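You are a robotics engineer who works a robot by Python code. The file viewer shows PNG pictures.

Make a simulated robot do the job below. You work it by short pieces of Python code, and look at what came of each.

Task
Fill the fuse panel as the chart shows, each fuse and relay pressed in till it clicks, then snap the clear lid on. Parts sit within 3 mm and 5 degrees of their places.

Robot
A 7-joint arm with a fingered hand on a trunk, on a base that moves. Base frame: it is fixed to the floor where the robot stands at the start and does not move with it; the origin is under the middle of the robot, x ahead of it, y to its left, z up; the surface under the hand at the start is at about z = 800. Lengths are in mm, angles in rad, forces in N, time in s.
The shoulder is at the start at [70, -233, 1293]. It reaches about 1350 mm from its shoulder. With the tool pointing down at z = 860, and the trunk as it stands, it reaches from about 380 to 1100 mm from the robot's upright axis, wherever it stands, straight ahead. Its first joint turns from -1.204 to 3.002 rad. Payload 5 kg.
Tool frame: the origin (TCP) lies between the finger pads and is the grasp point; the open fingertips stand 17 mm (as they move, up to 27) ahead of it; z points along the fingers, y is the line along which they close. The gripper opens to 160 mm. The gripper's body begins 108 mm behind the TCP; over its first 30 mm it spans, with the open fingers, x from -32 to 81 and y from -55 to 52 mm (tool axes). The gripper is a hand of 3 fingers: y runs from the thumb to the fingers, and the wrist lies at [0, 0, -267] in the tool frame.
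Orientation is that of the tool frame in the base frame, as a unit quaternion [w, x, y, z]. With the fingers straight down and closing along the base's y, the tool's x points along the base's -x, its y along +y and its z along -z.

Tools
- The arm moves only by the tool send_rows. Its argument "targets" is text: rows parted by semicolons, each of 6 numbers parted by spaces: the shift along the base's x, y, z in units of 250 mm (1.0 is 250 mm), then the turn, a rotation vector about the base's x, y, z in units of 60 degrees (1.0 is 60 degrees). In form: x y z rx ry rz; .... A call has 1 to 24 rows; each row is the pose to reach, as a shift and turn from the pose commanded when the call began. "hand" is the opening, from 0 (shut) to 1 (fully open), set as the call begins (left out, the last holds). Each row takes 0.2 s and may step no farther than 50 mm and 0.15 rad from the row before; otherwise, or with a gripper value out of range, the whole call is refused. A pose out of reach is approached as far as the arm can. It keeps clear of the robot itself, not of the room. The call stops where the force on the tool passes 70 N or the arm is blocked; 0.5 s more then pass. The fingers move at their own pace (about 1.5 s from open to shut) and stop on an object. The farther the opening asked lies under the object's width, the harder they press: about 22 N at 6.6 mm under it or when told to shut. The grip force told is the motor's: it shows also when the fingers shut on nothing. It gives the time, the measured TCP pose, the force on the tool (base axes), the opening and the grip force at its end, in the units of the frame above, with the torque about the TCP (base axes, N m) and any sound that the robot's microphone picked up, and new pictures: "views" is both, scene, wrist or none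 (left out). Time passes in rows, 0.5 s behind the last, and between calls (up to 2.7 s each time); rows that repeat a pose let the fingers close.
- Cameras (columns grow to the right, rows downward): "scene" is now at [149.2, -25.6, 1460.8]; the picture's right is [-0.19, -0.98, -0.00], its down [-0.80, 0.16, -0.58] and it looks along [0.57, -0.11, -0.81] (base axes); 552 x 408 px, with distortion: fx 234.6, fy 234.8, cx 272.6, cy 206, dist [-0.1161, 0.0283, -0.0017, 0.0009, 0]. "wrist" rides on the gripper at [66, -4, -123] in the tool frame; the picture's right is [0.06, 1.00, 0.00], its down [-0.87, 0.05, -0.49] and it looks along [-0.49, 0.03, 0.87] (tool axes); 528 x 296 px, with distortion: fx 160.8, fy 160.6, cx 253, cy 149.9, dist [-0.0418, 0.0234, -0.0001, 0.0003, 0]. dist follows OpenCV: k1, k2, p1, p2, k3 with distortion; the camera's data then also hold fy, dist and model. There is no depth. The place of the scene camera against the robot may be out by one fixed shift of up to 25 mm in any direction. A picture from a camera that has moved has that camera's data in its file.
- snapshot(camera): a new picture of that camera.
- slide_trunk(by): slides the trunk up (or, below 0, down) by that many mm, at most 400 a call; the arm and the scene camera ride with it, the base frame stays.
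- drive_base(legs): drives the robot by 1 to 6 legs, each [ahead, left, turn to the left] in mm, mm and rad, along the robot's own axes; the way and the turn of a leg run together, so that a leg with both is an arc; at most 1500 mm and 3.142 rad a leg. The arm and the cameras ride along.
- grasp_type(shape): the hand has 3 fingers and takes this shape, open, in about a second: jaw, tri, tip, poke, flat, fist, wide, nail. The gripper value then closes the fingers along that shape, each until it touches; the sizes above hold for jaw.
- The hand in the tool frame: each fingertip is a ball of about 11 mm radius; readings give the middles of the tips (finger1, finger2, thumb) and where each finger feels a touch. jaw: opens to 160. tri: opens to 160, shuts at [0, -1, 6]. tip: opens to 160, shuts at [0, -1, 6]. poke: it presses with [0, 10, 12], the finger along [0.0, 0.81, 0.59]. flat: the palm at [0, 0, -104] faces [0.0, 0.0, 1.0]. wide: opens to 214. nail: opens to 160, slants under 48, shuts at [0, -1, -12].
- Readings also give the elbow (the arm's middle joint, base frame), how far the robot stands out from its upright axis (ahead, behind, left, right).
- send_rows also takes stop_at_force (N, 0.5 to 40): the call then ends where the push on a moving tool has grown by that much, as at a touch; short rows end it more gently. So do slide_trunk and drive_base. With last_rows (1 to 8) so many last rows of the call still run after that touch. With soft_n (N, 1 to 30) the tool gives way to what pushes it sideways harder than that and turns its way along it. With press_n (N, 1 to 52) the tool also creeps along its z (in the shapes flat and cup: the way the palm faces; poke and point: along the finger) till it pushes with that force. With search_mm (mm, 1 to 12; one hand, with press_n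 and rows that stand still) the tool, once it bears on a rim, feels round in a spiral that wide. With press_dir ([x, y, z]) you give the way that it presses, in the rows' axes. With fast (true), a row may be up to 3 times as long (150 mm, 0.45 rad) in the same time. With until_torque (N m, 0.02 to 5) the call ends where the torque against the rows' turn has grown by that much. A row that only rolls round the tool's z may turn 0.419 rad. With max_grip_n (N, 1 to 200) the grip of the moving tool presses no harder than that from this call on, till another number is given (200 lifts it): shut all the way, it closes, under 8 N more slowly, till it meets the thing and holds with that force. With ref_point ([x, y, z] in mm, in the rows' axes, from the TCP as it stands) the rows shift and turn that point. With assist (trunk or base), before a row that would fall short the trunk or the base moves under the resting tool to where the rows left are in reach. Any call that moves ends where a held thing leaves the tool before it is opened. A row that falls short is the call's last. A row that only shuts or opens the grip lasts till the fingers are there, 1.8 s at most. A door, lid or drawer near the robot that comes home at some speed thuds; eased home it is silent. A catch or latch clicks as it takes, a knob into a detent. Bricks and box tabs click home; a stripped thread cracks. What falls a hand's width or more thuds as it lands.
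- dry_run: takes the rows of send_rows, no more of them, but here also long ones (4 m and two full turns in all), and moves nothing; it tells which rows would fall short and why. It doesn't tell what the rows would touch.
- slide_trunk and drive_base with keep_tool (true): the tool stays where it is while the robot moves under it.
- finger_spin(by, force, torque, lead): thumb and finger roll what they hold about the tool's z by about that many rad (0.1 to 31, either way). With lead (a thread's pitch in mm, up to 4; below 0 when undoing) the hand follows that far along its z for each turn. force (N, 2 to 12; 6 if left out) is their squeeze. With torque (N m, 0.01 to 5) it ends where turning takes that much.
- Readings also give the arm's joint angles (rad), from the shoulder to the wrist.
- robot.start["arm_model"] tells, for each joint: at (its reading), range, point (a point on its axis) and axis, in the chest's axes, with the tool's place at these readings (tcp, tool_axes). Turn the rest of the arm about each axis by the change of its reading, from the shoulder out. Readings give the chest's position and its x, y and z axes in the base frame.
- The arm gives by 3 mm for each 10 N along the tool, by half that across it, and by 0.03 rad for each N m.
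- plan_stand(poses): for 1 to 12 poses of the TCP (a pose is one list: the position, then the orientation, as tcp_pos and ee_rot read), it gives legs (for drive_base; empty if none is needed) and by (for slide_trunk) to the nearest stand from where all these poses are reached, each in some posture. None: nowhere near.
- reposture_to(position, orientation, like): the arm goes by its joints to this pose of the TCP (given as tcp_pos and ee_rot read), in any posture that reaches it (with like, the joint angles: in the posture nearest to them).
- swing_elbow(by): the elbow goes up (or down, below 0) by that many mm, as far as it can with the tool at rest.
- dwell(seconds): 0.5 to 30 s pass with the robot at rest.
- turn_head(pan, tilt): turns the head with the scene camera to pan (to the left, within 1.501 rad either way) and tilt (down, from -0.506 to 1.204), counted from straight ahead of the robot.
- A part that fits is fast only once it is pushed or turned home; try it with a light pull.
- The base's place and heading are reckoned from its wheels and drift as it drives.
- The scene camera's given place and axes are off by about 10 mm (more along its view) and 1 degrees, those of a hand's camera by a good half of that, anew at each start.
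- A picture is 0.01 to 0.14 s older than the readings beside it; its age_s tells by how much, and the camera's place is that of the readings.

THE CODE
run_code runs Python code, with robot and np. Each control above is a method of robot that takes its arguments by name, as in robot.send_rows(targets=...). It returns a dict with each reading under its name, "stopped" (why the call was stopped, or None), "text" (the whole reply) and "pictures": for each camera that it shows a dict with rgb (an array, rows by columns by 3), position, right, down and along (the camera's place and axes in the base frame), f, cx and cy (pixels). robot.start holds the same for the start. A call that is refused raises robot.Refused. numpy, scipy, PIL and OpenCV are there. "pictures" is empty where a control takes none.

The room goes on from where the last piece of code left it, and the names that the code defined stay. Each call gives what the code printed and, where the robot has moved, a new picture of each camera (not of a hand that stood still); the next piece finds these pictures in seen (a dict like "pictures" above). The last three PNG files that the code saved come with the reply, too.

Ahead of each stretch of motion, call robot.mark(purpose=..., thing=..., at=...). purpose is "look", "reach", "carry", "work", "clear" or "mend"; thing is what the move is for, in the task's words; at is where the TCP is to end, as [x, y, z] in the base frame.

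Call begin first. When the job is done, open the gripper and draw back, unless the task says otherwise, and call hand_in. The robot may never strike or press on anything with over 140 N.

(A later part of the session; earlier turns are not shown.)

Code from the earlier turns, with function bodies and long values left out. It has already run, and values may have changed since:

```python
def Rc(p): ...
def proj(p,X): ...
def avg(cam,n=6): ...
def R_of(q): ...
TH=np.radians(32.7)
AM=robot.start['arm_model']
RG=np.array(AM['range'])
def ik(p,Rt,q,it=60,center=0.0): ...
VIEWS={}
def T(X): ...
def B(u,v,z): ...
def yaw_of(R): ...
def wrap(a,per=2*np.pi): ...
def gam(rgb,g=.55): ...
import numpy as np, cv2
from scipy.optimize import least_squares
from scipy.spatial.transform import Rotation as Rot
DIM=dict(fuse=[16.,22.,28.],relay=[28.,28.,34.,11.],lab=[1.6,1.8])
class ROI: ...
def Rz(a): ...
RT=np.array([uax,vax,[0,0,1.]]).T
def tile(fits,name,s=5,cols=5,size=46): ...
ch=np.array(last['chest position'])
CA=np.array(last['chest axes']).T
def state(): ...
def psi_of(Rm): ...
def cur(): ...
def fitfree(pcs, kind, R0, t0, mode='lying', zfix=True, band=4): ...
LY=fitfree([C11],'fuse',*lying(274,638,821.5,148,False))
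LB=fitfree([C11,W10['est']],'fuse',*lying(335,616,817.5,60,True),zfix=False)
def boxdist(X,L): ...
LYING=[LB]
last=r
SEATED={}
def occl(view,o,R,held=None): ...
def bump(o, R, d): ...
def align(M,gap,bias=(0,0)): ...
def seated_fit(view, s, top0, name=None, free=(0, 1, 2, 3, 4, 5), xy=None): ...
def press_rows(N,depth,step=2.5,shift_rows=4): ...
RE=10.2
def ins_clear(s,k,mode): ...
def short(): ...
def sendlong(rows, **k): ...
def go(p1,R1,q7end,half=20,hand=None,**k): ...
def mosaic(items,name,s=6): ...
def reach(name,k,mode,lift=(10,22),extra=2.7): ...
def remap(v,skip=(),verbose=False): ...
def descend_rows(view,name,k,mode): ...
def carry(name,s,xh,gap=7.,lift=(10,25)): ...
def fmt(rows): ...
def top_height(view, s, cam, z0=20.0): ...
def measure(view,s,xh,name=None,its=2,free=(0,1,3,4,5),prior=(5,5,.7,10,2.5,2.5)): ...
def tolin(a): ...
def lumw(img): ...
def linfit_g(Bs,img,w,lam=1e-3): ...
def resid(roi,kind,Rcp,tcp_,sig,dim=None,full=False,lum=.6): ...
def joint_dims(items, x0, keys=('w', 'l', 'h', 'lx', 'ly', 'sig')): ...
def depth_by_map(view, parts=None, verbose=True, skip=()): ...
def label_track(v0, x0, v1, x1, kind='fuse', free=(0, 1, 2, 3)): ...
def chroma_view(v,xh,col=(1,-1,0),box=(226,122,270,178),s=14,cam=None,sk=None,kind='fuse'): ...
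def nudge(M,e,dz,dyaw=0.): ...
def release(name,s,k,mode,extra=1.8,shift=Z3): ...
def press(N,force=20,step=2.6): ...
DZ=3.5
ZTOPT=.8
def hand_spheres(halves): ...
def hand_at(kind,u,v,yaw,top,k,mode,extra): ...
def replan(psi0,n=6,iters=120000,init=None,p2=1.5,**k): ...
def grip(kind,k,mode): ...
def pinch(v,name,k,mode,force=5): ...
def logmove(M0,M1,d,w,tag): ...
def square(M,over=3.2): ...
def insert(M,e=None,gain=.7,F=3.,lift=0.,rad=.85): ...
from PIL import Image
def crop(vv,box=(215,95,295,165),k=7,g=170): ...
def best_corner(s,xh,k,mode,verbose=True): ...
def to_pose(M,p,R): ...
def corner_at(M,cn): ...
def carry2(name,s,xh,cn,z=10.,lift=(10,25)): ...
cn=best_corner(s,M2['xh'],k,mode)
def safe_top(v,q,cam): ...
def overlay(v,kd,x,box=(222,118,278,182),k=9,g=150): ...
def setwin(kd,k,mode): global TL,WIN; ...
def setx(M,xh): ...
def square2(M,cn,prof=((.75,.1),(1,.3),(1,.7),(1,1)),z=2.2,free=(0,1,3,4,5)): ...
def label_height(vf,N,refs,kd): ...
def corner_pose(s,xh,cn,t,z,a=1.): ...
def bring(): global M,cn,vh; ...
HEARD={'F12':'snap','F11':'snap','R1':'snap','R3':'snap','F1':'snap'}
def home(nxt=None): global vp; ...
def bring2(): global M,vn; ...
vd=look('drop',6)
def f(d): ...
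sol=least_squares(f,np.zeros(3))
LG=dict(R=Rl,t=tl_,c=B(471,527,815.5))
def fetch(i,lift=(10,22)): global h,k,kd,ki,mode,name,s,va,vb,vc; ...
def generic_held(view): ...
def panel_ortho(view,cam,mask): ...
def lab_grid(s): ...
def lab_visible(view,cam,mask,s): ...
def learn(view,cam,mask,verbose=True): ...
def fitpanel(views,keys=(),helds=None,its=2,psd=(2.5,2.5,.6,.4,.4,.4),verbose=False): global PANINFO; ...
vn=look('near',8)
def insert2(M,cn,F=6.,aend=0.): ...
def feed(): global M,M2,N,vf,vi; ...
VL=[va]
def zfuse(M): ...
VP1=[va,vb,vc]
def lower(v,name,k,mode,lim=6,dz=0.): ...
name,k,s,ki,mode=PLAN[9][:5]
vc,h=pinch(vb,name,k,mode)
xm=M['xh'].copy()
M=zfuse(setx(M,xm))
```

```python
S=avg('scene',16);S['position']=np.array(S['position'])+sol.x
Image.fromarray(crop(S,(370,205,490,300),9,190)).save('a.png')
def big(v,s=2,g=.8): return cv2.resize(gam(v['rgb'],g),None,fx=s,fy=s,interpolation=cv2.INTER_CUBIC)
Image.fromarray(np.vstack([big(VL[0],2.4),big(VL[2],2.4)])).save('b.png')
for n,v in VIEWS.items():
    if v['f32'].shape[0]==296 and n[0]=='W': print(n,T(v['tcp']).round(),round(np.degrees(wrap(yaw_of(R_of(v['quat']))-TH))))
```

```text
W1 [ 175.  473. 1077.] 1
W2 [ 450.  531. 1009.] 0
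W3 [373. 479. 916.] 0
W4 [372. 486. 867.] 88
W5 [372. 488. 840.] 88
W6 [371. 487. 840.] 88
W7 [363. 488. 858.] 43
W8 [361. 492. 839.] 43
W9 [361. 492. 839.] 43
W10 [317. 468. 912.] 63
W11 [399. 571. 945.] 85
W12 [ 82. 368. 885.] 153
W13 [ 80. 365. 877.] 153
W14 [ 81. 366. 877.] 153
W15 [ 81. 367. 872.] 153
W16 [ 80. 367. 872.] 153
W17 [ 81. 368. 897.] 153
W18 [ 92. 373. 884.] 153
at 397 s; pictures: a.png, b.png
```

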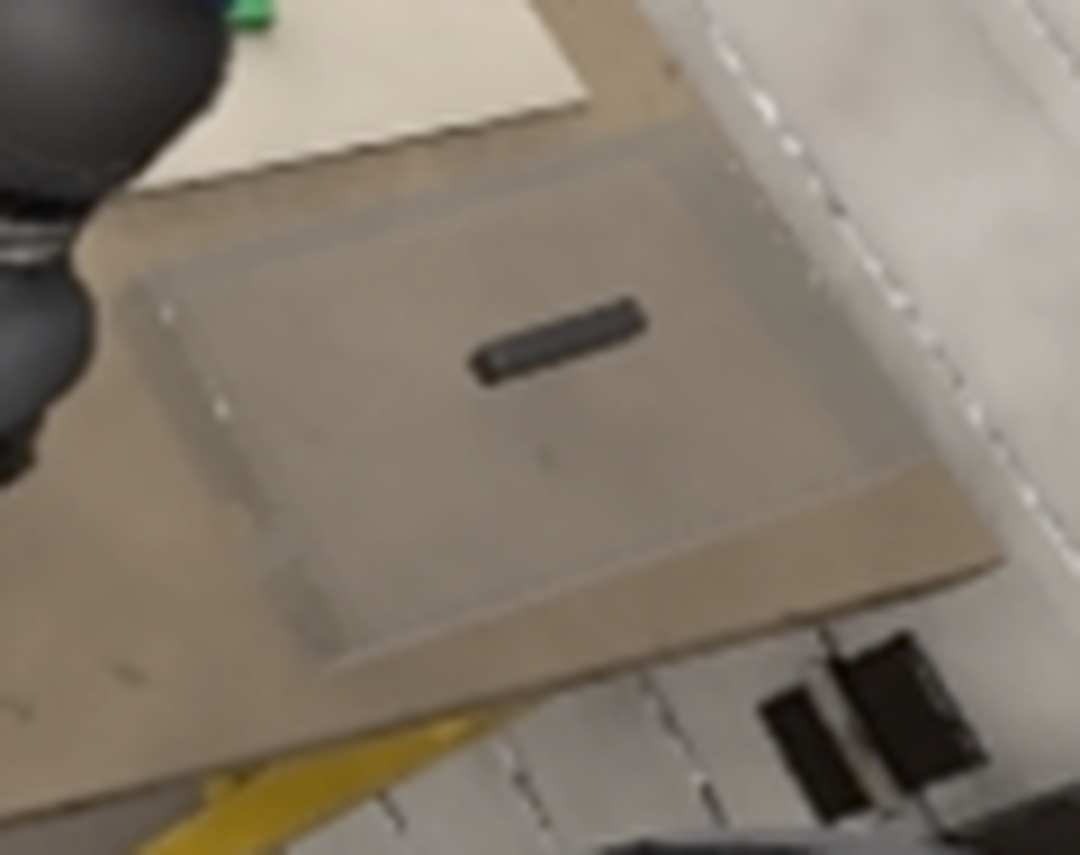

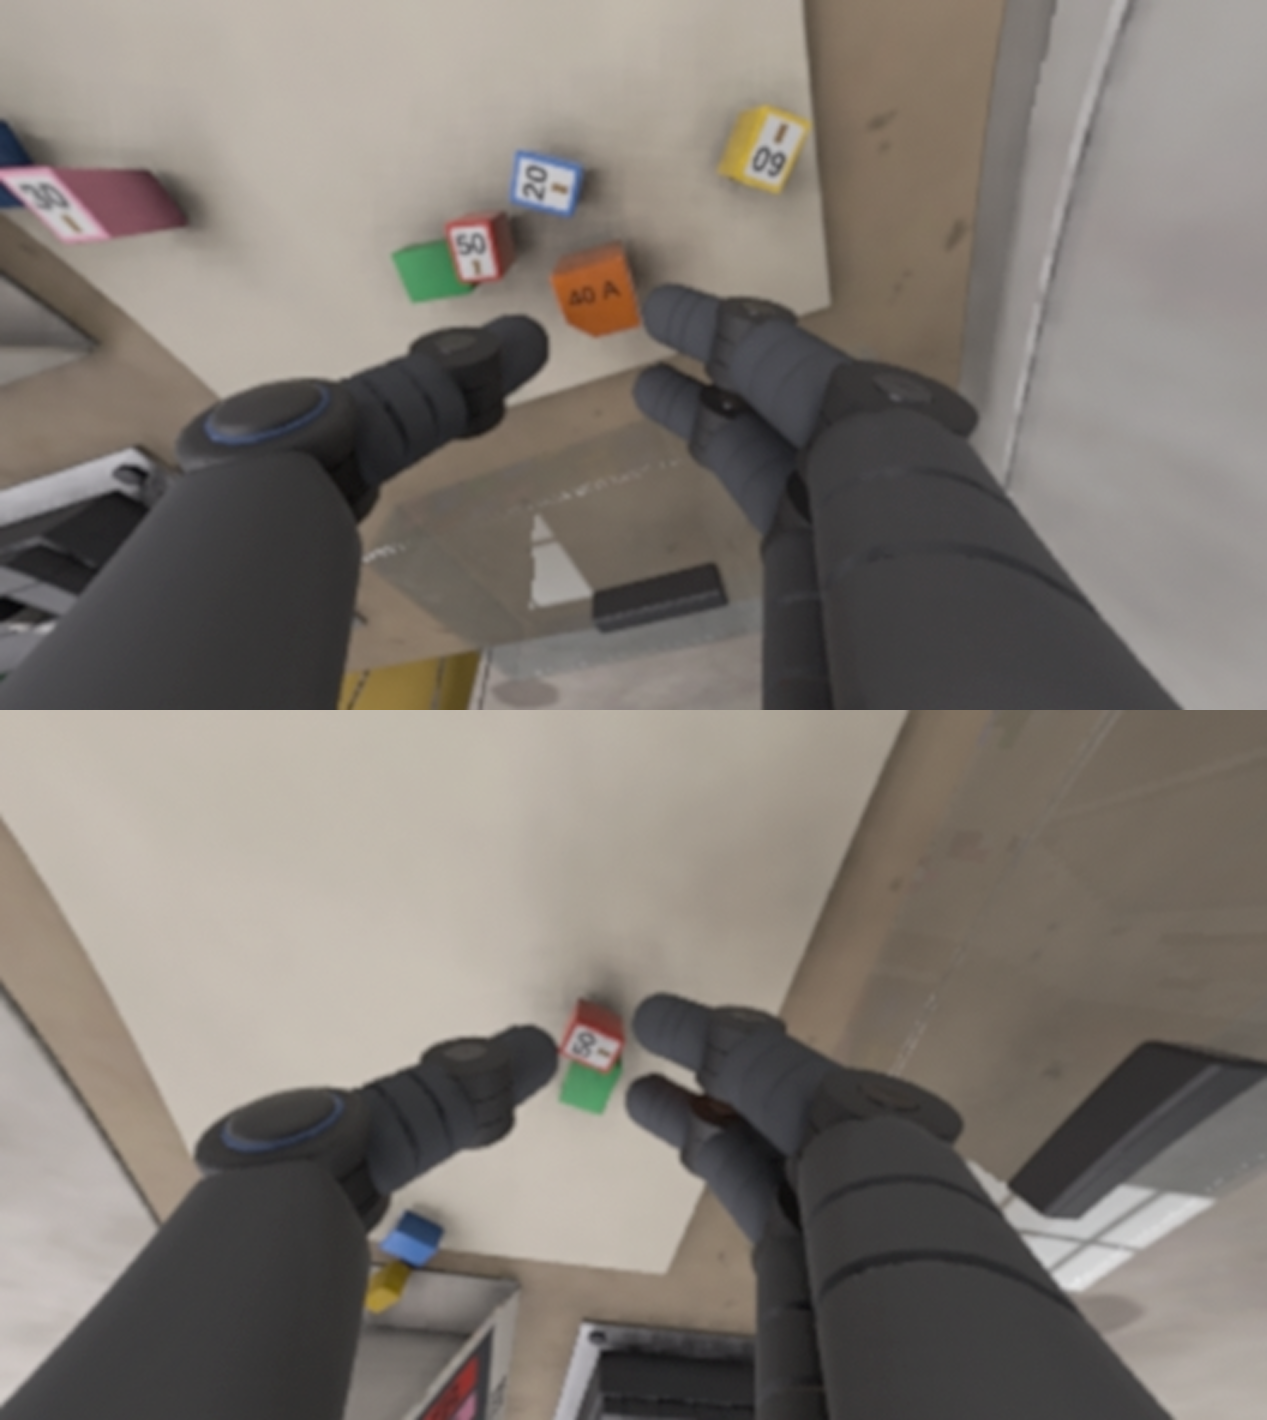

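```python
def boxV(u,v,yaw,L,W,z0,z1):
    F=np.array([[-L/2,W/2],[L/2,W/2],[L/2,-W/2],[-L/2,-W/2]])@Rz(np.radians(yaw))[:2,:2].T+[u,v]
    return np.array([B(*f,z) for z in (z0,z1) for f in F])
a0,a2=VL[0]['est'],VL[2]['est']
obs=[(a0,0,(593,592)),(a0,1,(716,563)),(a0,7,(602,632)),(a0,6,(727,603)),(a2,1,(1146,330)),(a2,0,(1008,477)),(a2,4,(1045,505)),(a2,7,(1080,508)),(a2,5,(1200,337))]
def f(x): return np.concatenate([proj(pc,boxV(*x)[i])[0]-((np.array(p)+.5)/2.4-.5) for pc,i,p in obs])
sl=least_squares(f,[520,330,0,85,14,850,870]);HB=sl.x;print(HB,sl.fun.round(1))
def drawbox(im,pc,V,s,off=(0,0),col=(255,255,0)):
    for i,j in [(i,(i+1)%4) for i in range(4)]+[(4+i,4+(i+1)%4) for i in range(4)]+[(i,i+4) for i in range(4)]:
        X=V[i]+(V[j]-V[i])*np.linspace(0,1,40)[:,None];c=(X-np.array(pc['position']))@Rc(pc);ok=(c[:,2]>15)&(np.hypot(c[:,0],c[:,1])<2.1*c[:,2])
        if ok.sum()>1: cv2.polylines(im,[np.round(((proj(pc,X[ok])-off+.5)*s-.5)*16).astype(np.int32)],False,col,1,cv2.LINE_AA,4)
LIDB=[HB[0],HB[1],HB[2],308,182,805,HB[5]]
ims=[]
for v in (VL[0],VL[2]):
    im=big(v,2.4);drawbox(im,v['est'],boxV(*HB),2.4);drawbox(im,v['est'],boxV(*LIDB),2.4,col=(0,255,255));ims.append(im)
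Image.fromarray(np.vstack(ims)).save('b.png')
im=crop(S,(370,205,490,300),9,190).copy();drawbox(im,S,boxV(*HB),9,(370,205));drawbox(im,S,boxV(*LIDB),9,(370,205),(0,255,255));Image.fromarray(im).save('a.png')
```

```text
[506.87 307.48   8.33  83.4   17.9  839.1  853.25] [-0.9  1.9 -0.9 -1.1  0.6  0.5  1.2 -1.5 -0.8 -1.1  1.   0.7 -2.  -1.2 -0.  -1.5  1.5  2.8]
at 397 s; pictures: b.png, a.png
```

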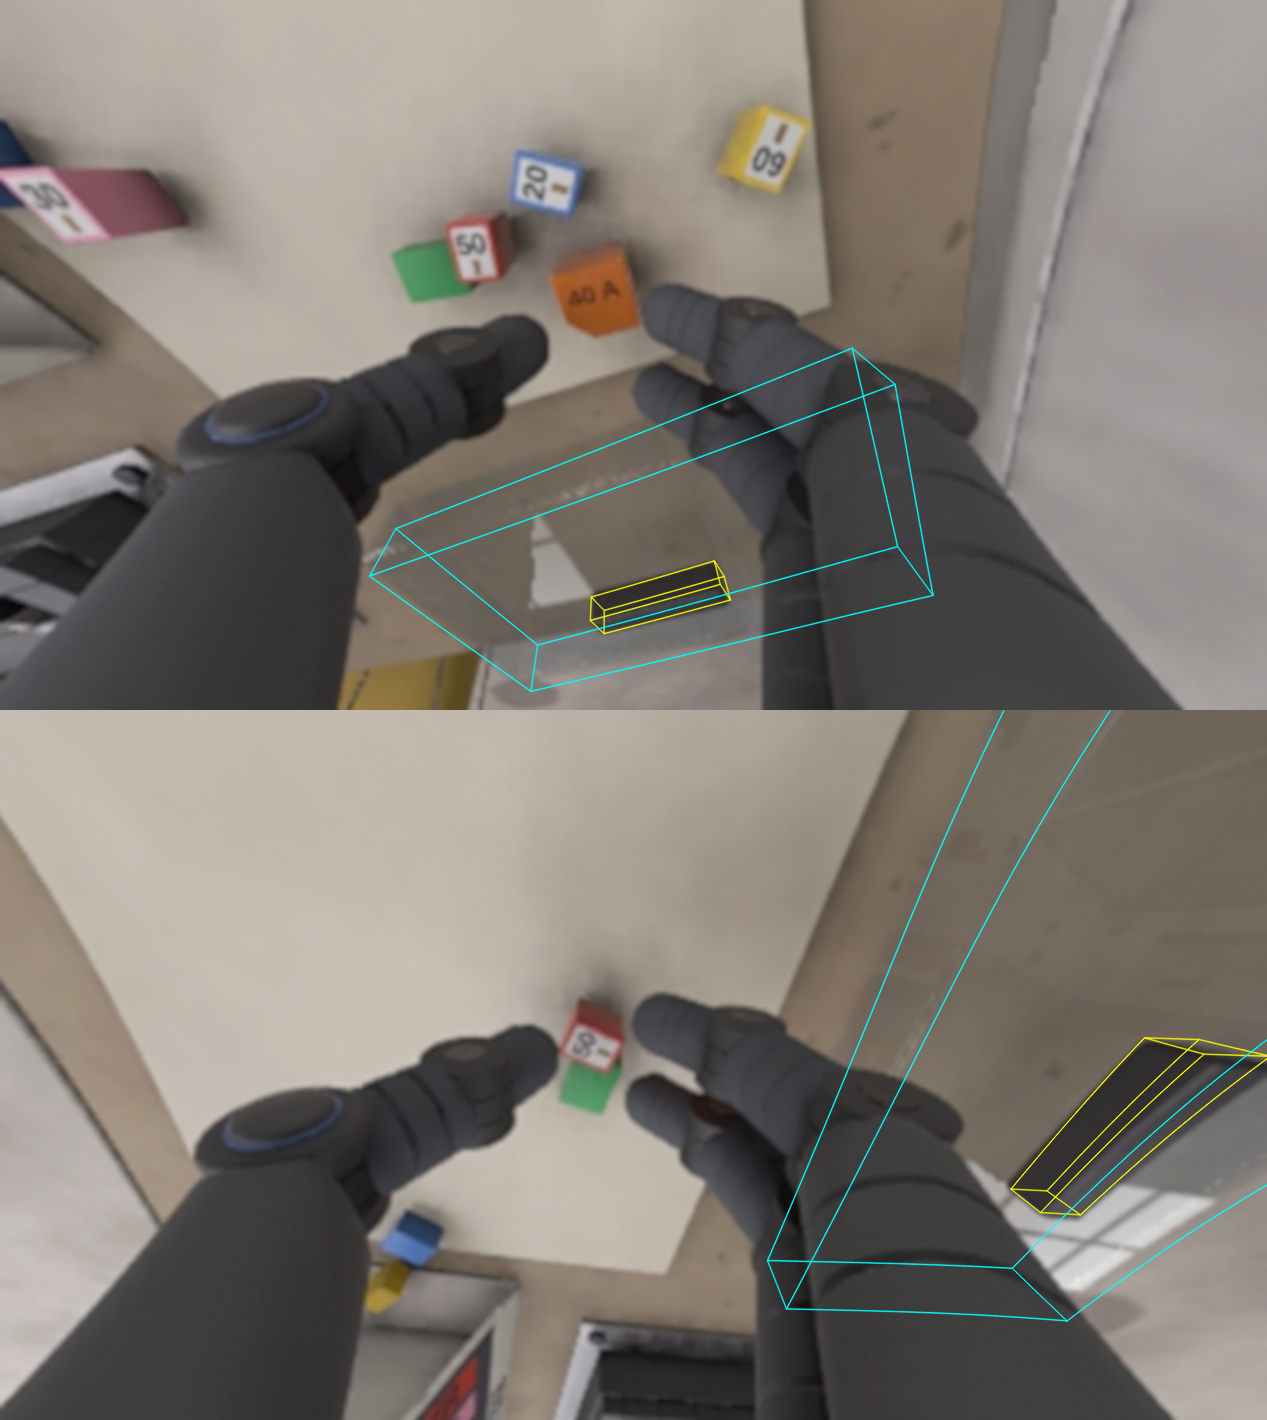

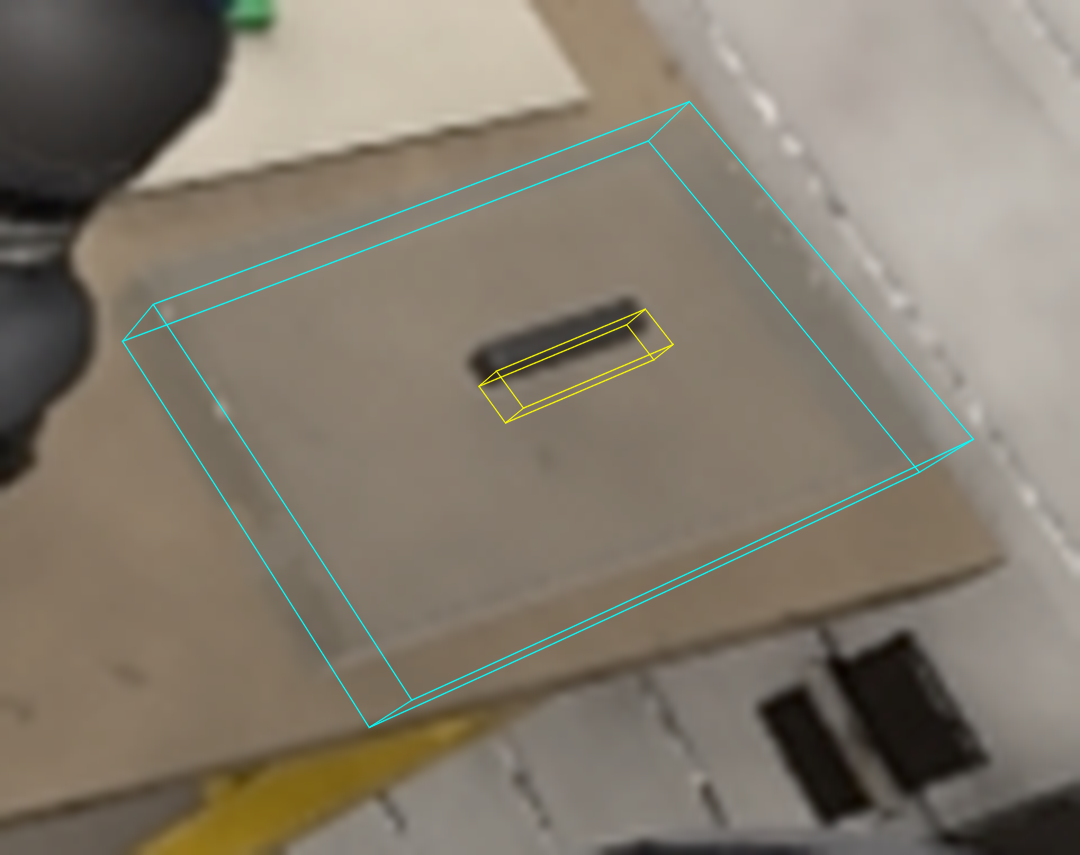

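```python
so=lambda p:(np.array(p)+.5)/9-.5+[370,205];wo=lambda p:(np.array(p)+.5)/2.4-.5
obsH=[(pc,i,wo(p),1.) for pc,i,p in obs[:8]]+[(S,0,so((470,357)),1.5),(S,4,so((485,343)),1.5),(S,5,so((632,296)),1.5),(S,6,so((650,321)),1.5),(S,3,so((487,386)),1.5)]
obsL=[(S,0,so((118,296)),1),(S,4,so((138,268)),1),(S,5,so((697,112)),1),(S,6,so((937,455)),1),(S,3,so((322,675)),1),(S,7,so((347,655)),1),(a0,0,wo((396,509)),1),(a0,4,wo((364,559)),1),(a0,7,wo((497,677)),.5)]
def f(x):
    Sq=dict(S);Sq['position']=S['position']+x[9:12];VH=boxV(*x[:7]);VLd=boxV(*x[:3],x[7],x[8],805,x[5])
    return np.concatenate([w*(proj(Sq if pc is S else pc,V[i])[0]-p) for V,ob in ((VH,obsH),(VLd,obsL)) for pc,i,p,w in ob]+[x[9:12]/4])
sl=least_squares(f,[*HB,308,182,0,0,0],loss='soft_l1');x=sl.x;HB=x[:7];LIDB=[*x[:3],x[7],x[8],805,x[5]];print(x.round(1),sl.fun.round(1))
ims=[]
for v in (VL[0],VL[2]):
    im=big(v,2.4);drawbox(im,v['est'],boxV(*HB),2.4);drawbox(im,v['est'],boxV(*LIDB),2.4,col=(0,255,255));ims.append(im)
Image.fromarray(np.vstack(ims)).save('b.png')
```

```text
[508.3 315.    3.8  77.   14.  841.8 859.8 300.5 175.    0.5  -5.7   2.7] [ 0.  -0.1 -1.1 -0.1 -0.2  0.7  0.1  1.5  0.4  0.2 -0.6 -1.8  0.3 -0.5 -1.3 -0.3 -0.9  0.6  0.2 -0.3  0.2  0.1  0.4  0.7 -0.7  0.6 -0.5  0.6  0.9 -0.8  0.
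 -0.3  1.1 -1.2 -0.4 -0.2  1.6 -1.4 -0.6 -0.1  0.2  0.4  3.5  1.4  0.1 -1.4  0.7]
at 397 s; pictures: b.png
```

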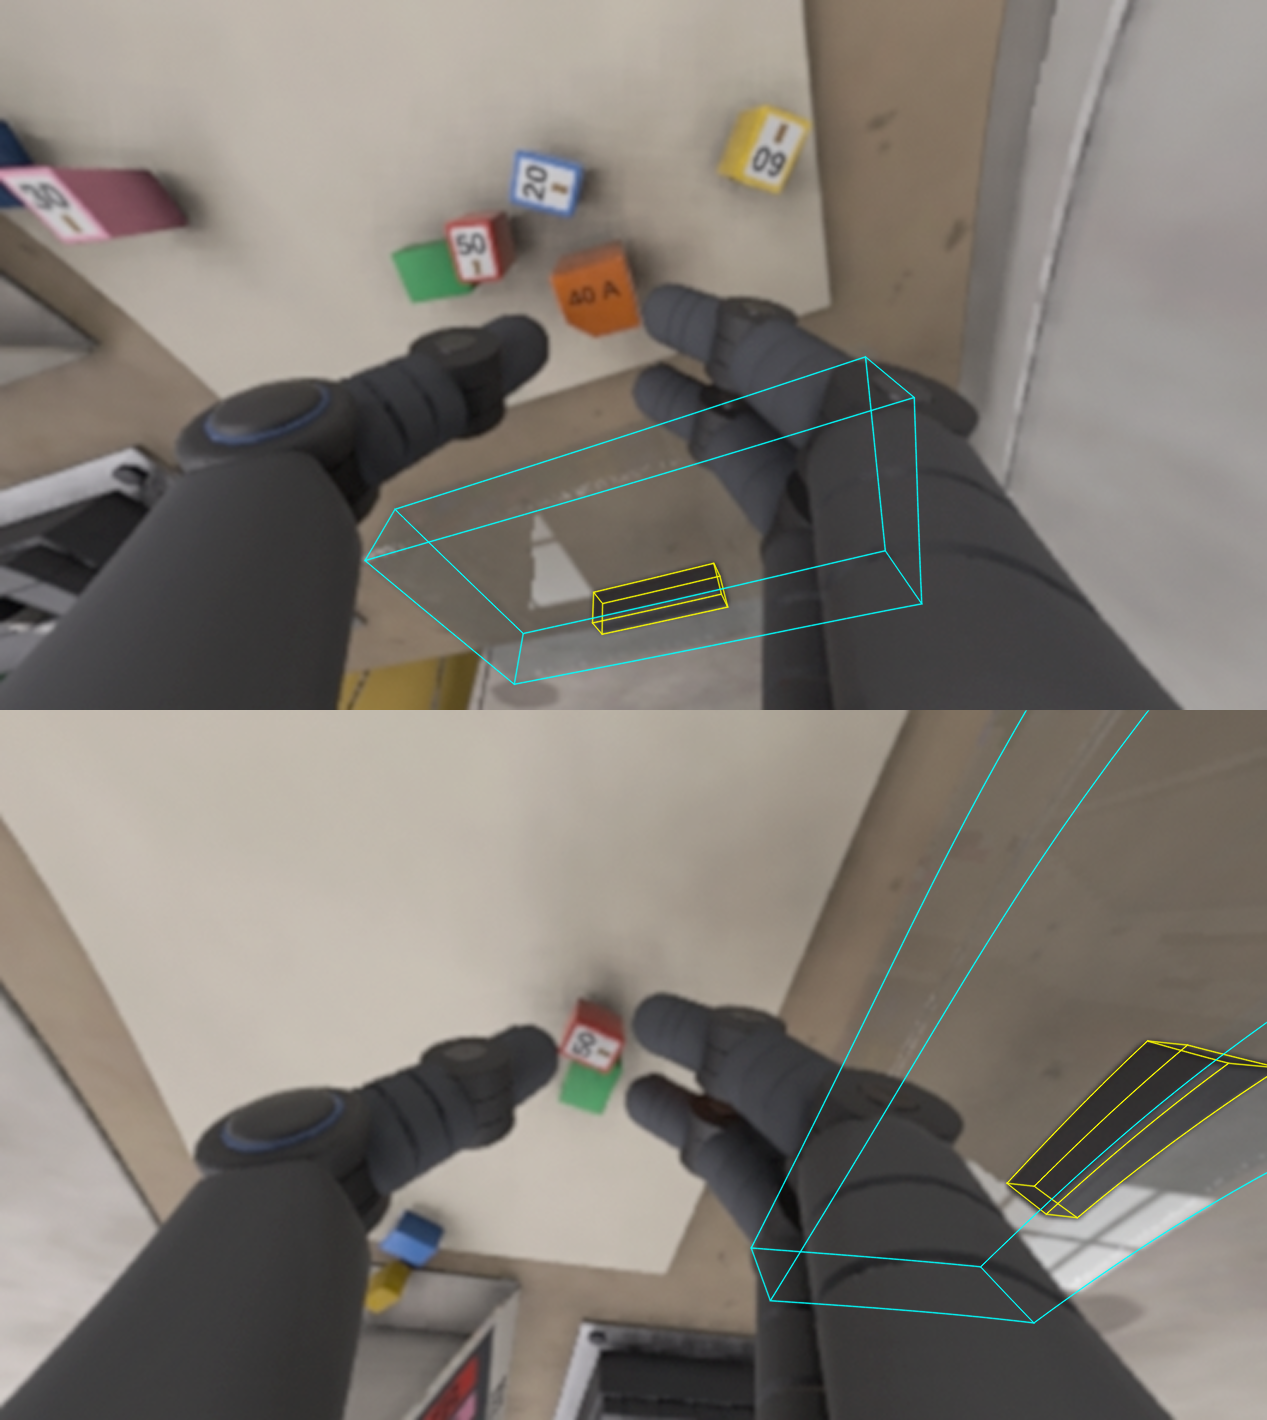

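```python
MAT=807.4;TRUE=np.array([16.,22.,30.])
CH=np.array(last['chest position']);CAx=np.array(last['chest axes']).T;print(CH,CAx.round(2),np.abs(CAx-CA).max(),RE,ZTOPT)
CA=CAx;ch=CH
def pinch_frame(flat,mode):
    xh,half=grip('fuse',0 if flat else 1,mode);sg=1 if mode=='P1' else -1;s_=np.arcsin(15/(DIM['fuse'][1 if flat else 0]+2*RE))+np.radians(1)
    p=np.array([sg*np.sin(s_),np.cos(s_),.04]);p/=np.linalg.norm(p);n=np.array([0,0,1.])-p*p[2];n/=np.linalg.norm(n)
    return np.array([xh[0],xh[1],5.2+DZ]),np.c_[p,n,np.cross(p,n)],half
def lying_grasp(L,flat,mode,sgn,lam,dtop,hz,base=MAT):
    # tool pose for a pinch across the lying fuse, dtop from its label end, hz over its bed, the hand leaning by lam toward the label
    a=L['R'][:,2];z=np.array([0,0,1.]);pw=np.cross(z,a)*sgn;nw=-(np.cos(lam)*z+np.sin(lam)*a)
    m,Ft,half=pinch_frame(flat,mode);R=np.c_[pw,nw,np.cross(pw,nw)]@Ft.T;q=L['c']+a*(15-dtop);q[2]=base+hz
    return q-R@m,R,half
def tbox(X,u0,u1,v0,v1,z0,z1): return np.linalg.norm(np.maximum(np.maximum(np.array([u0,v0,z0])-X,X-[u1,v1,z1]),0),axis=1)
def board(X):
    e=np.array([159,254.]);Ln=np.linalg.norm(e);e/=Ln;q=X[:,1:]-[541,808];al=q@e;nn=q@[e[1],-e[0]]
    return np.linalg.norm(np.c_[np.maximum(X[:,0]-280,0),np.maximum(np.maximum(-al,al-Ln-5),0),np.maximum(np.abs(nn-2)-4,0)],axis=1)
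def room(Xb,r,skip=None):
    X=Xb@RT
    d=dict(mat=X[:,2]-MAT,board=board(X),foot=tbox(X,-120,286,535,705,800,811),wedge=tbox(X,-120,207,560,705,800,1000),panel=tbox(X,-108,198,282,466,800,874),lid=np.minimum(tbox(X,350,666,215,415,800,846),tbox(X,465,552,302,328,800,864)),wall=765-X[:,0],bin=tbox(X,380,780,830,1200,800,920))
    for i,L in enumerate(LYING):
        if L is not skip: d['l%d'%i]=boxdist(X,L)
    return {k_:float((v-r).min()) for k_,v in d.items()}
def arm(p,R,q0):
    q,e,er,P=ik(CA.T@(p-ch),CA.T@R,q0,60,1.0);P=P@CA.T+ch;return q,e,er,P
def check(p,R,halves,q0,skip=None,tips=False):
    S_=hand_spheres(halves)[:-1];q,e,er,P=arm(p,R,q0);w=p-R[:,2]*267;el=P[3];F=w+(el-w)*np.linspace(0,1,9)[:,None]
    X=np.r_[p+S_[:,:3]@R.T,F];r=np.r_[S_[:,3],np.linspace(52,75,9)];d=room(X,r,skip)
    mg=np.minimum(q-RG[:,0],RG[:,1]-q)
    return dict(q=q,err=e+er*200,elbow=T(el),mg=mg,d=d)
def fmtc(c): return 'q %s err %.1f margin %.2f(j%d) elbow %s | %s'%(c['q'].round(2),c['err'],c['mg'].min(),c['mg'].argmin()+1,c['elbow'].round(),{k_:round(v) for k_,v in c['d'].items() if v<25})
def slerp_path(p0,R0,p1,R1,q0,n=8):
    w=Rot.from_matrix(R1@R0.T).as_rotvec();q=q0
    for t in np.arange(1,n+1)/n: q=arm(p0+(p1-p0)*t,Rot.from_rotvec(w*t).as_matrix()@R0,q)[0]
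    return q
LYING[:]=[LB,LG,LY]
for L in LYING: print(T(L['c']).round(1),round(np.degrees(np.arctan2(*(RT.T@L['R'][:,2])[1::-1]))))
pc_,Rc_=cur();Rc_=Rc_.as_matrix();q0=np.array(last['joint angles']);print(fmtc(check(pc_,Rc_,[7,7,7],q0)))
for nm,L in (('g3',LG),('b1',LB)):
    for sgn in (1,-1):
        for lam in (0,45,55,62):
            p,R,half=lying_grasp(L,True,'P2',sgn,np.radians(lam),7.5,11.8)
            camside=R[:,0]@(np.cos(np.radians(lam))*L['R'][:,2]-np.sin(np.radians(lam))*np.array([0,0,1.]))
            if (lam==0)!=(camside>0): continue
            q=slerp_path(pc_,Rc_,p,R,q0);print(nm,sgn,lam,'psi',round(np.degrees(wrap(psi_of(R)-TH))),fmtc(check(p,R,[half+3]*3,q,L)))
```

```text
[-163.4   89.  1465.9] [[ 0.83 -0.55  0.01]
 [ 0.55  0.83 -0.  ]
 [-0.    0.    1.  ]] 0.001 10.2 0.8
[336.2 617.9 815.1] 60
[474.3 525.9 815.5] 171
[281.3 636.4 821.5] 144
q [ 1.34  1.15 -1.96  2.35 -1.2  -0.47 -0.84] err 0.0 margin 0.16(j4) elbow [ 559.  236. 1394.] | {'panel': -9}
g3 1 45 psi 96 q [ 1.54  0.73 -2.47  1.57 -1.39 -0.36 -0.78] err 0.0 margin 0.08(j5) elbow [ 412.  419. 1425.] | {'mat': 0, 'wedge': 25}
g3 1 55 psi 93 q [ 1.51  0.58 -2.57  1.51 -1.46 -0.32 -0.65] err 0.1 margin 0.00(j3) elbow [ 347.  462. 1404.] | {'mat': 0, 'board': 10, 'wedge': -9}
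g3 1 62 psi 90 q [ 1.46  0.49 -2.57  1.44 -1.47 -0.29 -0.59] err 65.9 margin 0.00(j3) elbow [ 303.  481. 1379.] | {'mat': 0, 'board': -7, 'wedge': -27}
g3 -1 0 psi -76 q [ 2.06  0.98 -2.57  1.65 -0.57  0.4  -3.  ] err 597.2 margin 0.00(j3) elbow [ 512.  294. 1595.] | {'mat': 1}
b1 1 45 psi -15 q [ 1.47  0.47 -2.57  0.77 -1.06  1.42  0.34] err 195.4 margin 0.00(j3) elbow [ 293.  486. 1383.] | {'mat': 0, 'foot': 24, 'l2': 10}
b1 1 55 psi -18 q [ 1.17  0.57 -2.57  0.41  0.9   1.96  2.22] err 0.7 margin 0.00(j3) elbow [ 344.  416. 1249.] | {'mat': 0, 'foot': 24, 'bin': 13, 'l2': 11}
b1 1 62 psi -21 q [ 1.13  0.51 -2.57  0.29  0.49  2.01  1.82] err 34.2 margin 0.00(j3) elbow [ 314.  421. 1224.] | {'mat': 0, 'foot': 24, 'bin': -18, 'l2': 11}
b1 -1 0 psi 173 q [ 1.41  0.99 -1.95  1.53 -1.09 -0.09 -2.46] err 0.0 margin 0.37(j5) elbow [ 509.  316. 1399.] | {'mat': 1, 'board': -2, 'foot': 19, 'l2': -3}
at 397 s; pictures: none, as the robot has not moved
```

```python
def drawline(im,pc,A,Bb,s,col=(255,255,0),off=(0,0)):
    X=A+(Bb-A)*np.linspace(0,1,40)[:,None];c=(X-np.array(pc['position']))@Rc(pc);ok=(c[:,2]>15)&(np.hypot(c[:,0],c[:,1])<2.1*c[:,2])
    if ok.sum()>1: cv2.polylines(im,[np.round(((proj(pc,X[ok])-off+.5)*s-.5)*16).astype(np.int32)],False,col,1,cv2.LINE_AA,4)
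ims=[]
for v in (vd,VP1[0]):
    im=big(v,2.6);pc=v['est']
    drawline(im,pc,B(279,541,808),B(279,700,1062),2.6);drawline(im,pc,B(279,541,808),B(0,541,808),2.6);drawline(im,pc,B(285,535,811),B(285,705,811),2.6,(0,255,255));drawline(im,pc,B(205,560,811),B(205,705,811),2.6,(0,255,255))
    for L in LYING[::2]:
        V=np.array([[a*8,b*11,c*15] for c in (-1,1) for a,b in ((-1,-1),(1,-1),(1,1),(-1,1))])@L['R'].T+L['c'];drawbox(im,pc,V,2.6,col=(255,0,255))
    ims.append(im)
Image.fromarray(np.vstack(ims)).save('b.png')
p,R,half=lying_grasp(LB,True,'P2',-1,0.,7.5,11.8);S_=hand_spheres([half+3]*3);X=(p+S_[:,:3]@R.T)@RT;d=board(X)-S_[:,3]
for i in np.argsort(d)[:5]: print(S_[i].round(),X[i].round(),round(d[i],1))
```

```text
[   0.  -22. -136.   36.] [314. 637. 963.] -1.7
[   0.  -38. -108.   16.] [299. 639. 935.] 5.8
[  0. -44. -93.  16.] [294. 639. 919.] 7.3
[  0. -50. -78.  16.] [289. 640. 904.] 12.8
[   0.    0. -196.   45.] [ 334.  636. 1024.] 18.0
at 397 s; pictures: b.png
```

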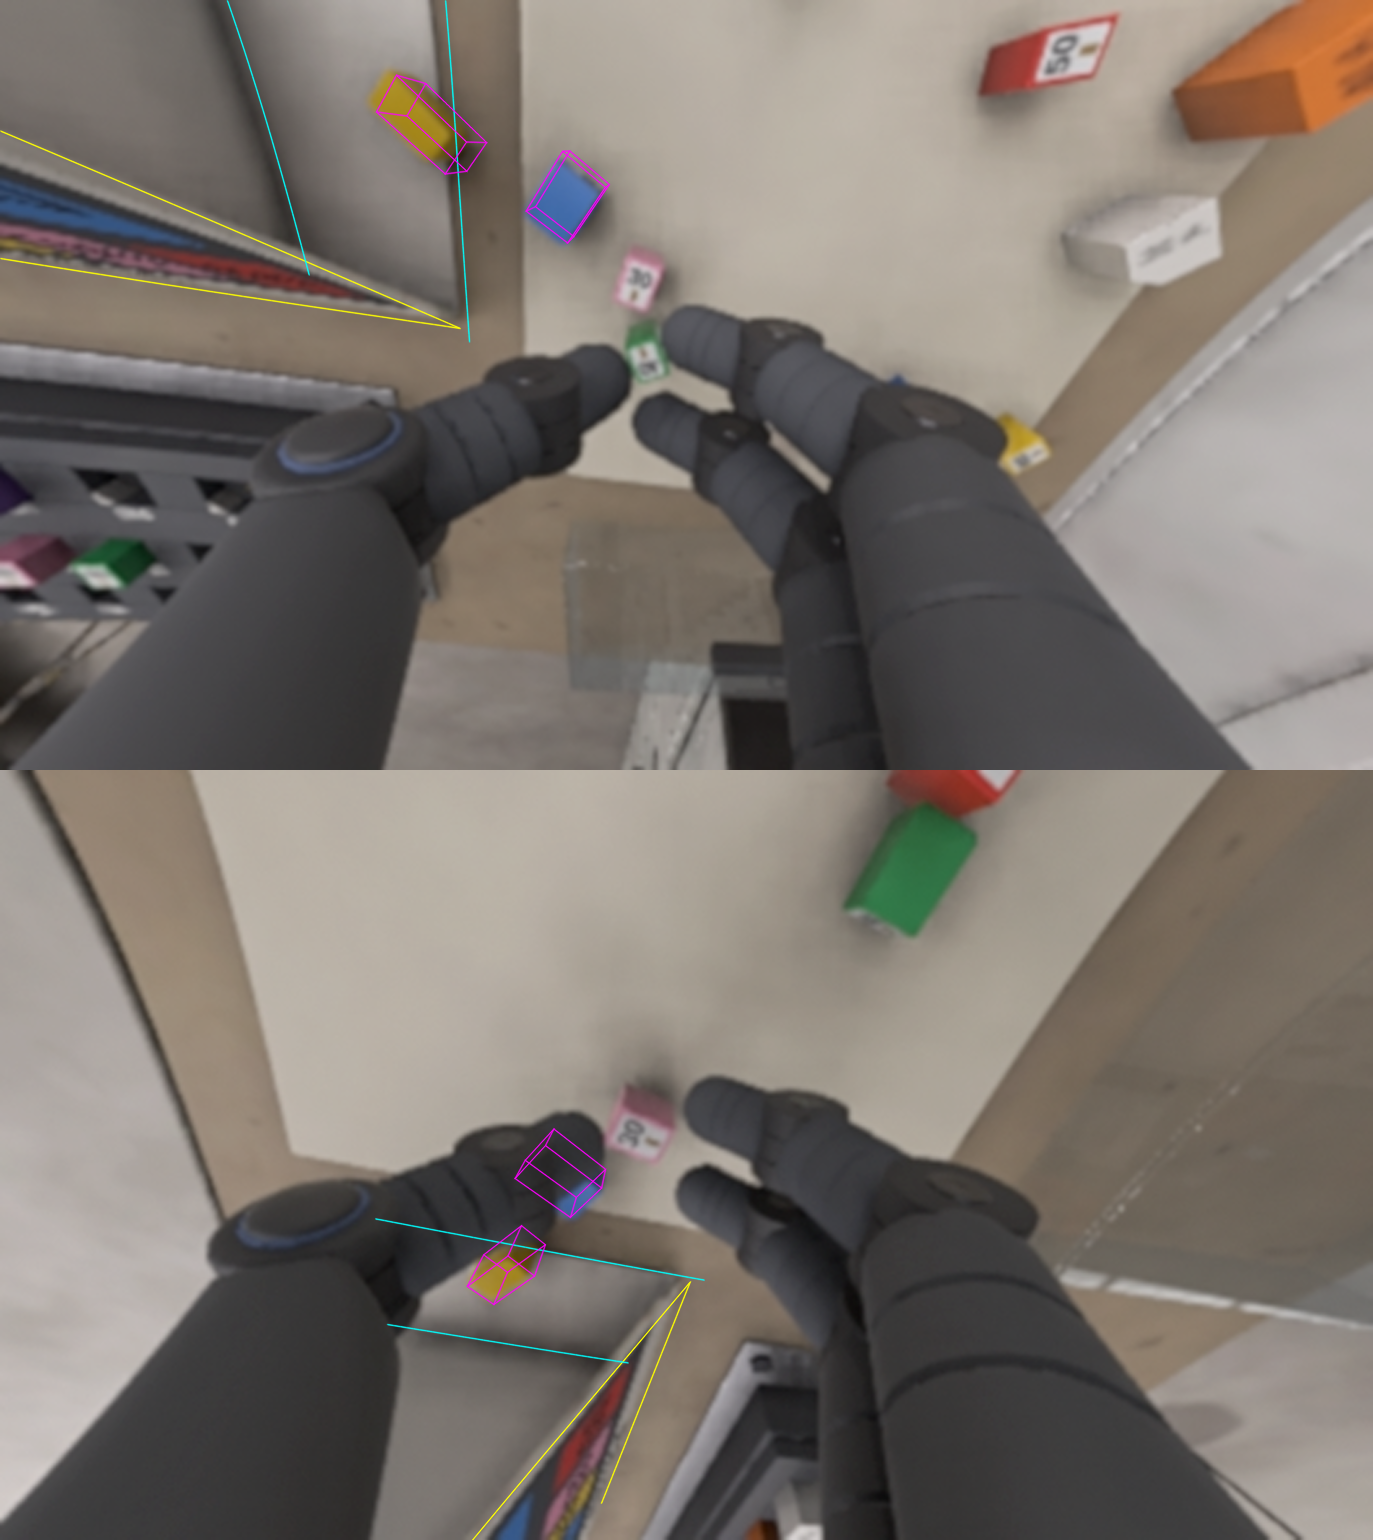

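```python
pcs=[vd['est'],VP1[2]['est'],VL[2]['est']]
FY=fitfree(pcs,'fuse',LY['R'],LY['t'],zfix=False);print(T(FY['c']),np.degrees(np.arctan2(*(RT.T@FY['R'][:,2])[1::-1])),FY['rms'])
FB=fitfree([vd['est'],VL[2]['est']],'fuse',LB['R'],LB['t']);print(T(FB['c']),np.degrees(np.arctan2(*(RT.T@FB['R'][:,2])[1::-1])),FB['rms'])
tile({**FY['fits'],**{'b'+a:b for a,b in FB['fits'].items()}},'a.png',6,2)
def selfclear(p,R,half,mode,L):
    # room between the spare finger (open and shut) and the fuse itself
    j=1 if mode=='P1' else 0;out=[]
    for hh in (half+3,(half+5)/2,5.):
        S_=hand_spheres([hh]*3)[19*j:19*j+19];q=np.abs((p+S_[:,:3]@R.T-L['c'])@L['R'])-TRUE/2;out.append((np.linalg.norm(np.maximum(q,0),axis=1)-S_[:,3]+.6).min())
    return min(out)
def turned(L,dg): 
    Q=dict(L);Q['R']=Rz(np.radians(dg))@L['R'];return Q
out=[]
for mode_ in ('P1','P2'):
  for sgn in (1,-1):
    for lam in range(-70,1,5):
      for dg in (0,10,20):
        for dtop in (15,19,23):
          for hz in (12,15,17.5):
            p,R,half=lying_grasp(turned(LY,dg),False,mode_,sgn,np.radians(lam),dtop,hz,base=810.6)
            S_=np.r_[hand_spheres([half+3.5]*3),hand_spheres([half,6.,half] if mode_=='P1' else [6.,half,half])];d=room(p+S_[:,:3]@R.T,S_[:,3],LY);sc=selfclear(p,R,half,mode_,turned(LY,dg))
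            if min(d['mat'],d['foot'],sc)>.8: out.append((round(min(d['board'],d['wedge'],d['l0']*2),1),mode_,sgn,lam,dg,dtop,hz,round(sc,1),round(np.degrees(wrap(psi_of(R)-TH))),{a:round(b) for a,b in d.items() if b<25}))
for dg in (0,10,20):
    for o in sorted([o for o in out if o[4]==dg],key=lambda o:-o[0])[:7]: print(o)
```

```text
[273.04 638.8  814.36] 141.25179360048674 4.30738833462894
[334.48 615.97 815.08] 60.053471902637654 4.013063672388673
(-0.2, 'P2', -1, -70, 0, 23, 17.5, np.float64(6.5), -119, {'mat': 6, 'board': 0, 'foot': 3, 'l0': 16})
(-0.4, 'P2', -1, -65, 0, 23, 15, np.float64(3.2), -117, {'mat': 6, 'board': 0, 'foot': 2, 'l0': 16})
(-0.5, 'P2', -1, -65, 0, 23, 17.5, np.float64(5.7), -117, {'mat': 8, 'board': 0, 'foot': 5, 'l0': 18})
(-0.9, 'P2', -1, -60, 0, 23, 15, np.float64(2.2), -114, {'mat': 6, 'board': -1, 'foot': 2, 'l0': 18})
(-1.5, 'P2', -1, -60, 0, 23, 17.5, np.float64(4.7), -114, {'mat': 8, 'board': -2, 'foot': 5, 'l0': 20})
(-2.0, 'P2', -1, -55, 0, 23, 15, np.float64(1.1), -112, {'mat': 6, 'board': -2, 'foot': 2, 'l0': 20})
(-2.6, 'P2', -1, -70, 0, 19, 17.5, np.float64(6.5), -119, {'mat': 6, 'board': -3, 'foot': 3, 'l0': 18})
(12.0, 'P2', -1, -70, 10, 23, 15, np.float64(4.0), -109, {'mat': 3, 'board': 12, 'foot': 2, 'l0': 19})
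(11.4, 'P2', -1, -70, 10, 23, 17.5, np.float64(6.5), -109, {'mat': 6, 'board': 11, 'foot': 4, 'l0': 21})
(11.1, 'P2', -1, -65, 10, 23, 15, np.float64(3.2), -107, {'mat': 6, 'board': 11, 'foot': 2, 'l0': 21})
(10.6, 'P2', -1, -65, 10, 23, 17.5, np.float64(5.7), -107, {'mat': 8, 'board': 11, 'foot': 5, 'l0': 23})
(10.2, 'P2', -1, -60, 10, 23, 15, np.float64(2.2), -104, {'mat': 6, 'board': 10, 'foot': 2, 'l0': 23})
(9.8, 'P2', -1, -70, 10, 19, 15, np.float64(4.0), -109, {'mat': 3, 'board': 10, 'foot': 1, 'l0': 22})
(9.7, 'P2', -1, -60, 10, 23, 17.5, np.float64(4.7), -104, {'mat': 8, 'board': 10, 'foot': 5, 'l0': 23})
(22.2, 'P2', -1, -70, 20, 23, 15, np.float64(4.0), -99, {'mat': 3, 'board': 22, 'foot': 2, 'l0': 14})
(21.5, 'P2', -1, -70, 20, 23, 17.5, np.float64(6.5), -99, {'mat': 6, 'board': 21, 'foot': 5, 'l0': 15})
(21.4, 'P2', -1, -65, 20, 23, 15, np.float64(3.2), -97, {'mat': 6, 'board': 21, 'foot': 2, 'l0': 15})
(20.6, 'P2', -1, -65, 20, 23, 17.5, np.float64(5.7), -97, {'mat': 8, 'board': 21, 'foot': 5, 'l0': 15})
(20.4, 'P2', -1, -60, 20, 23, 15, np.float64(2.2), -94, {'mat': 6, 'board': 20, 'foot': 2, 'l0': 15})
(19.9, 'P2', -1, -70, 20, 19, 15, np.float64(4.0), -99, {'mat': 3, 'board': 20, 'foot': 2, 'l0': 16})
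(19.7, 'P2', -1, -60, 20, 23, 17.5, np.float64(4.7), -94, {'mat': 8, 'board': 20, 'foot': 5, 'l0': 16})
at 397 s; pictures: a.png
```

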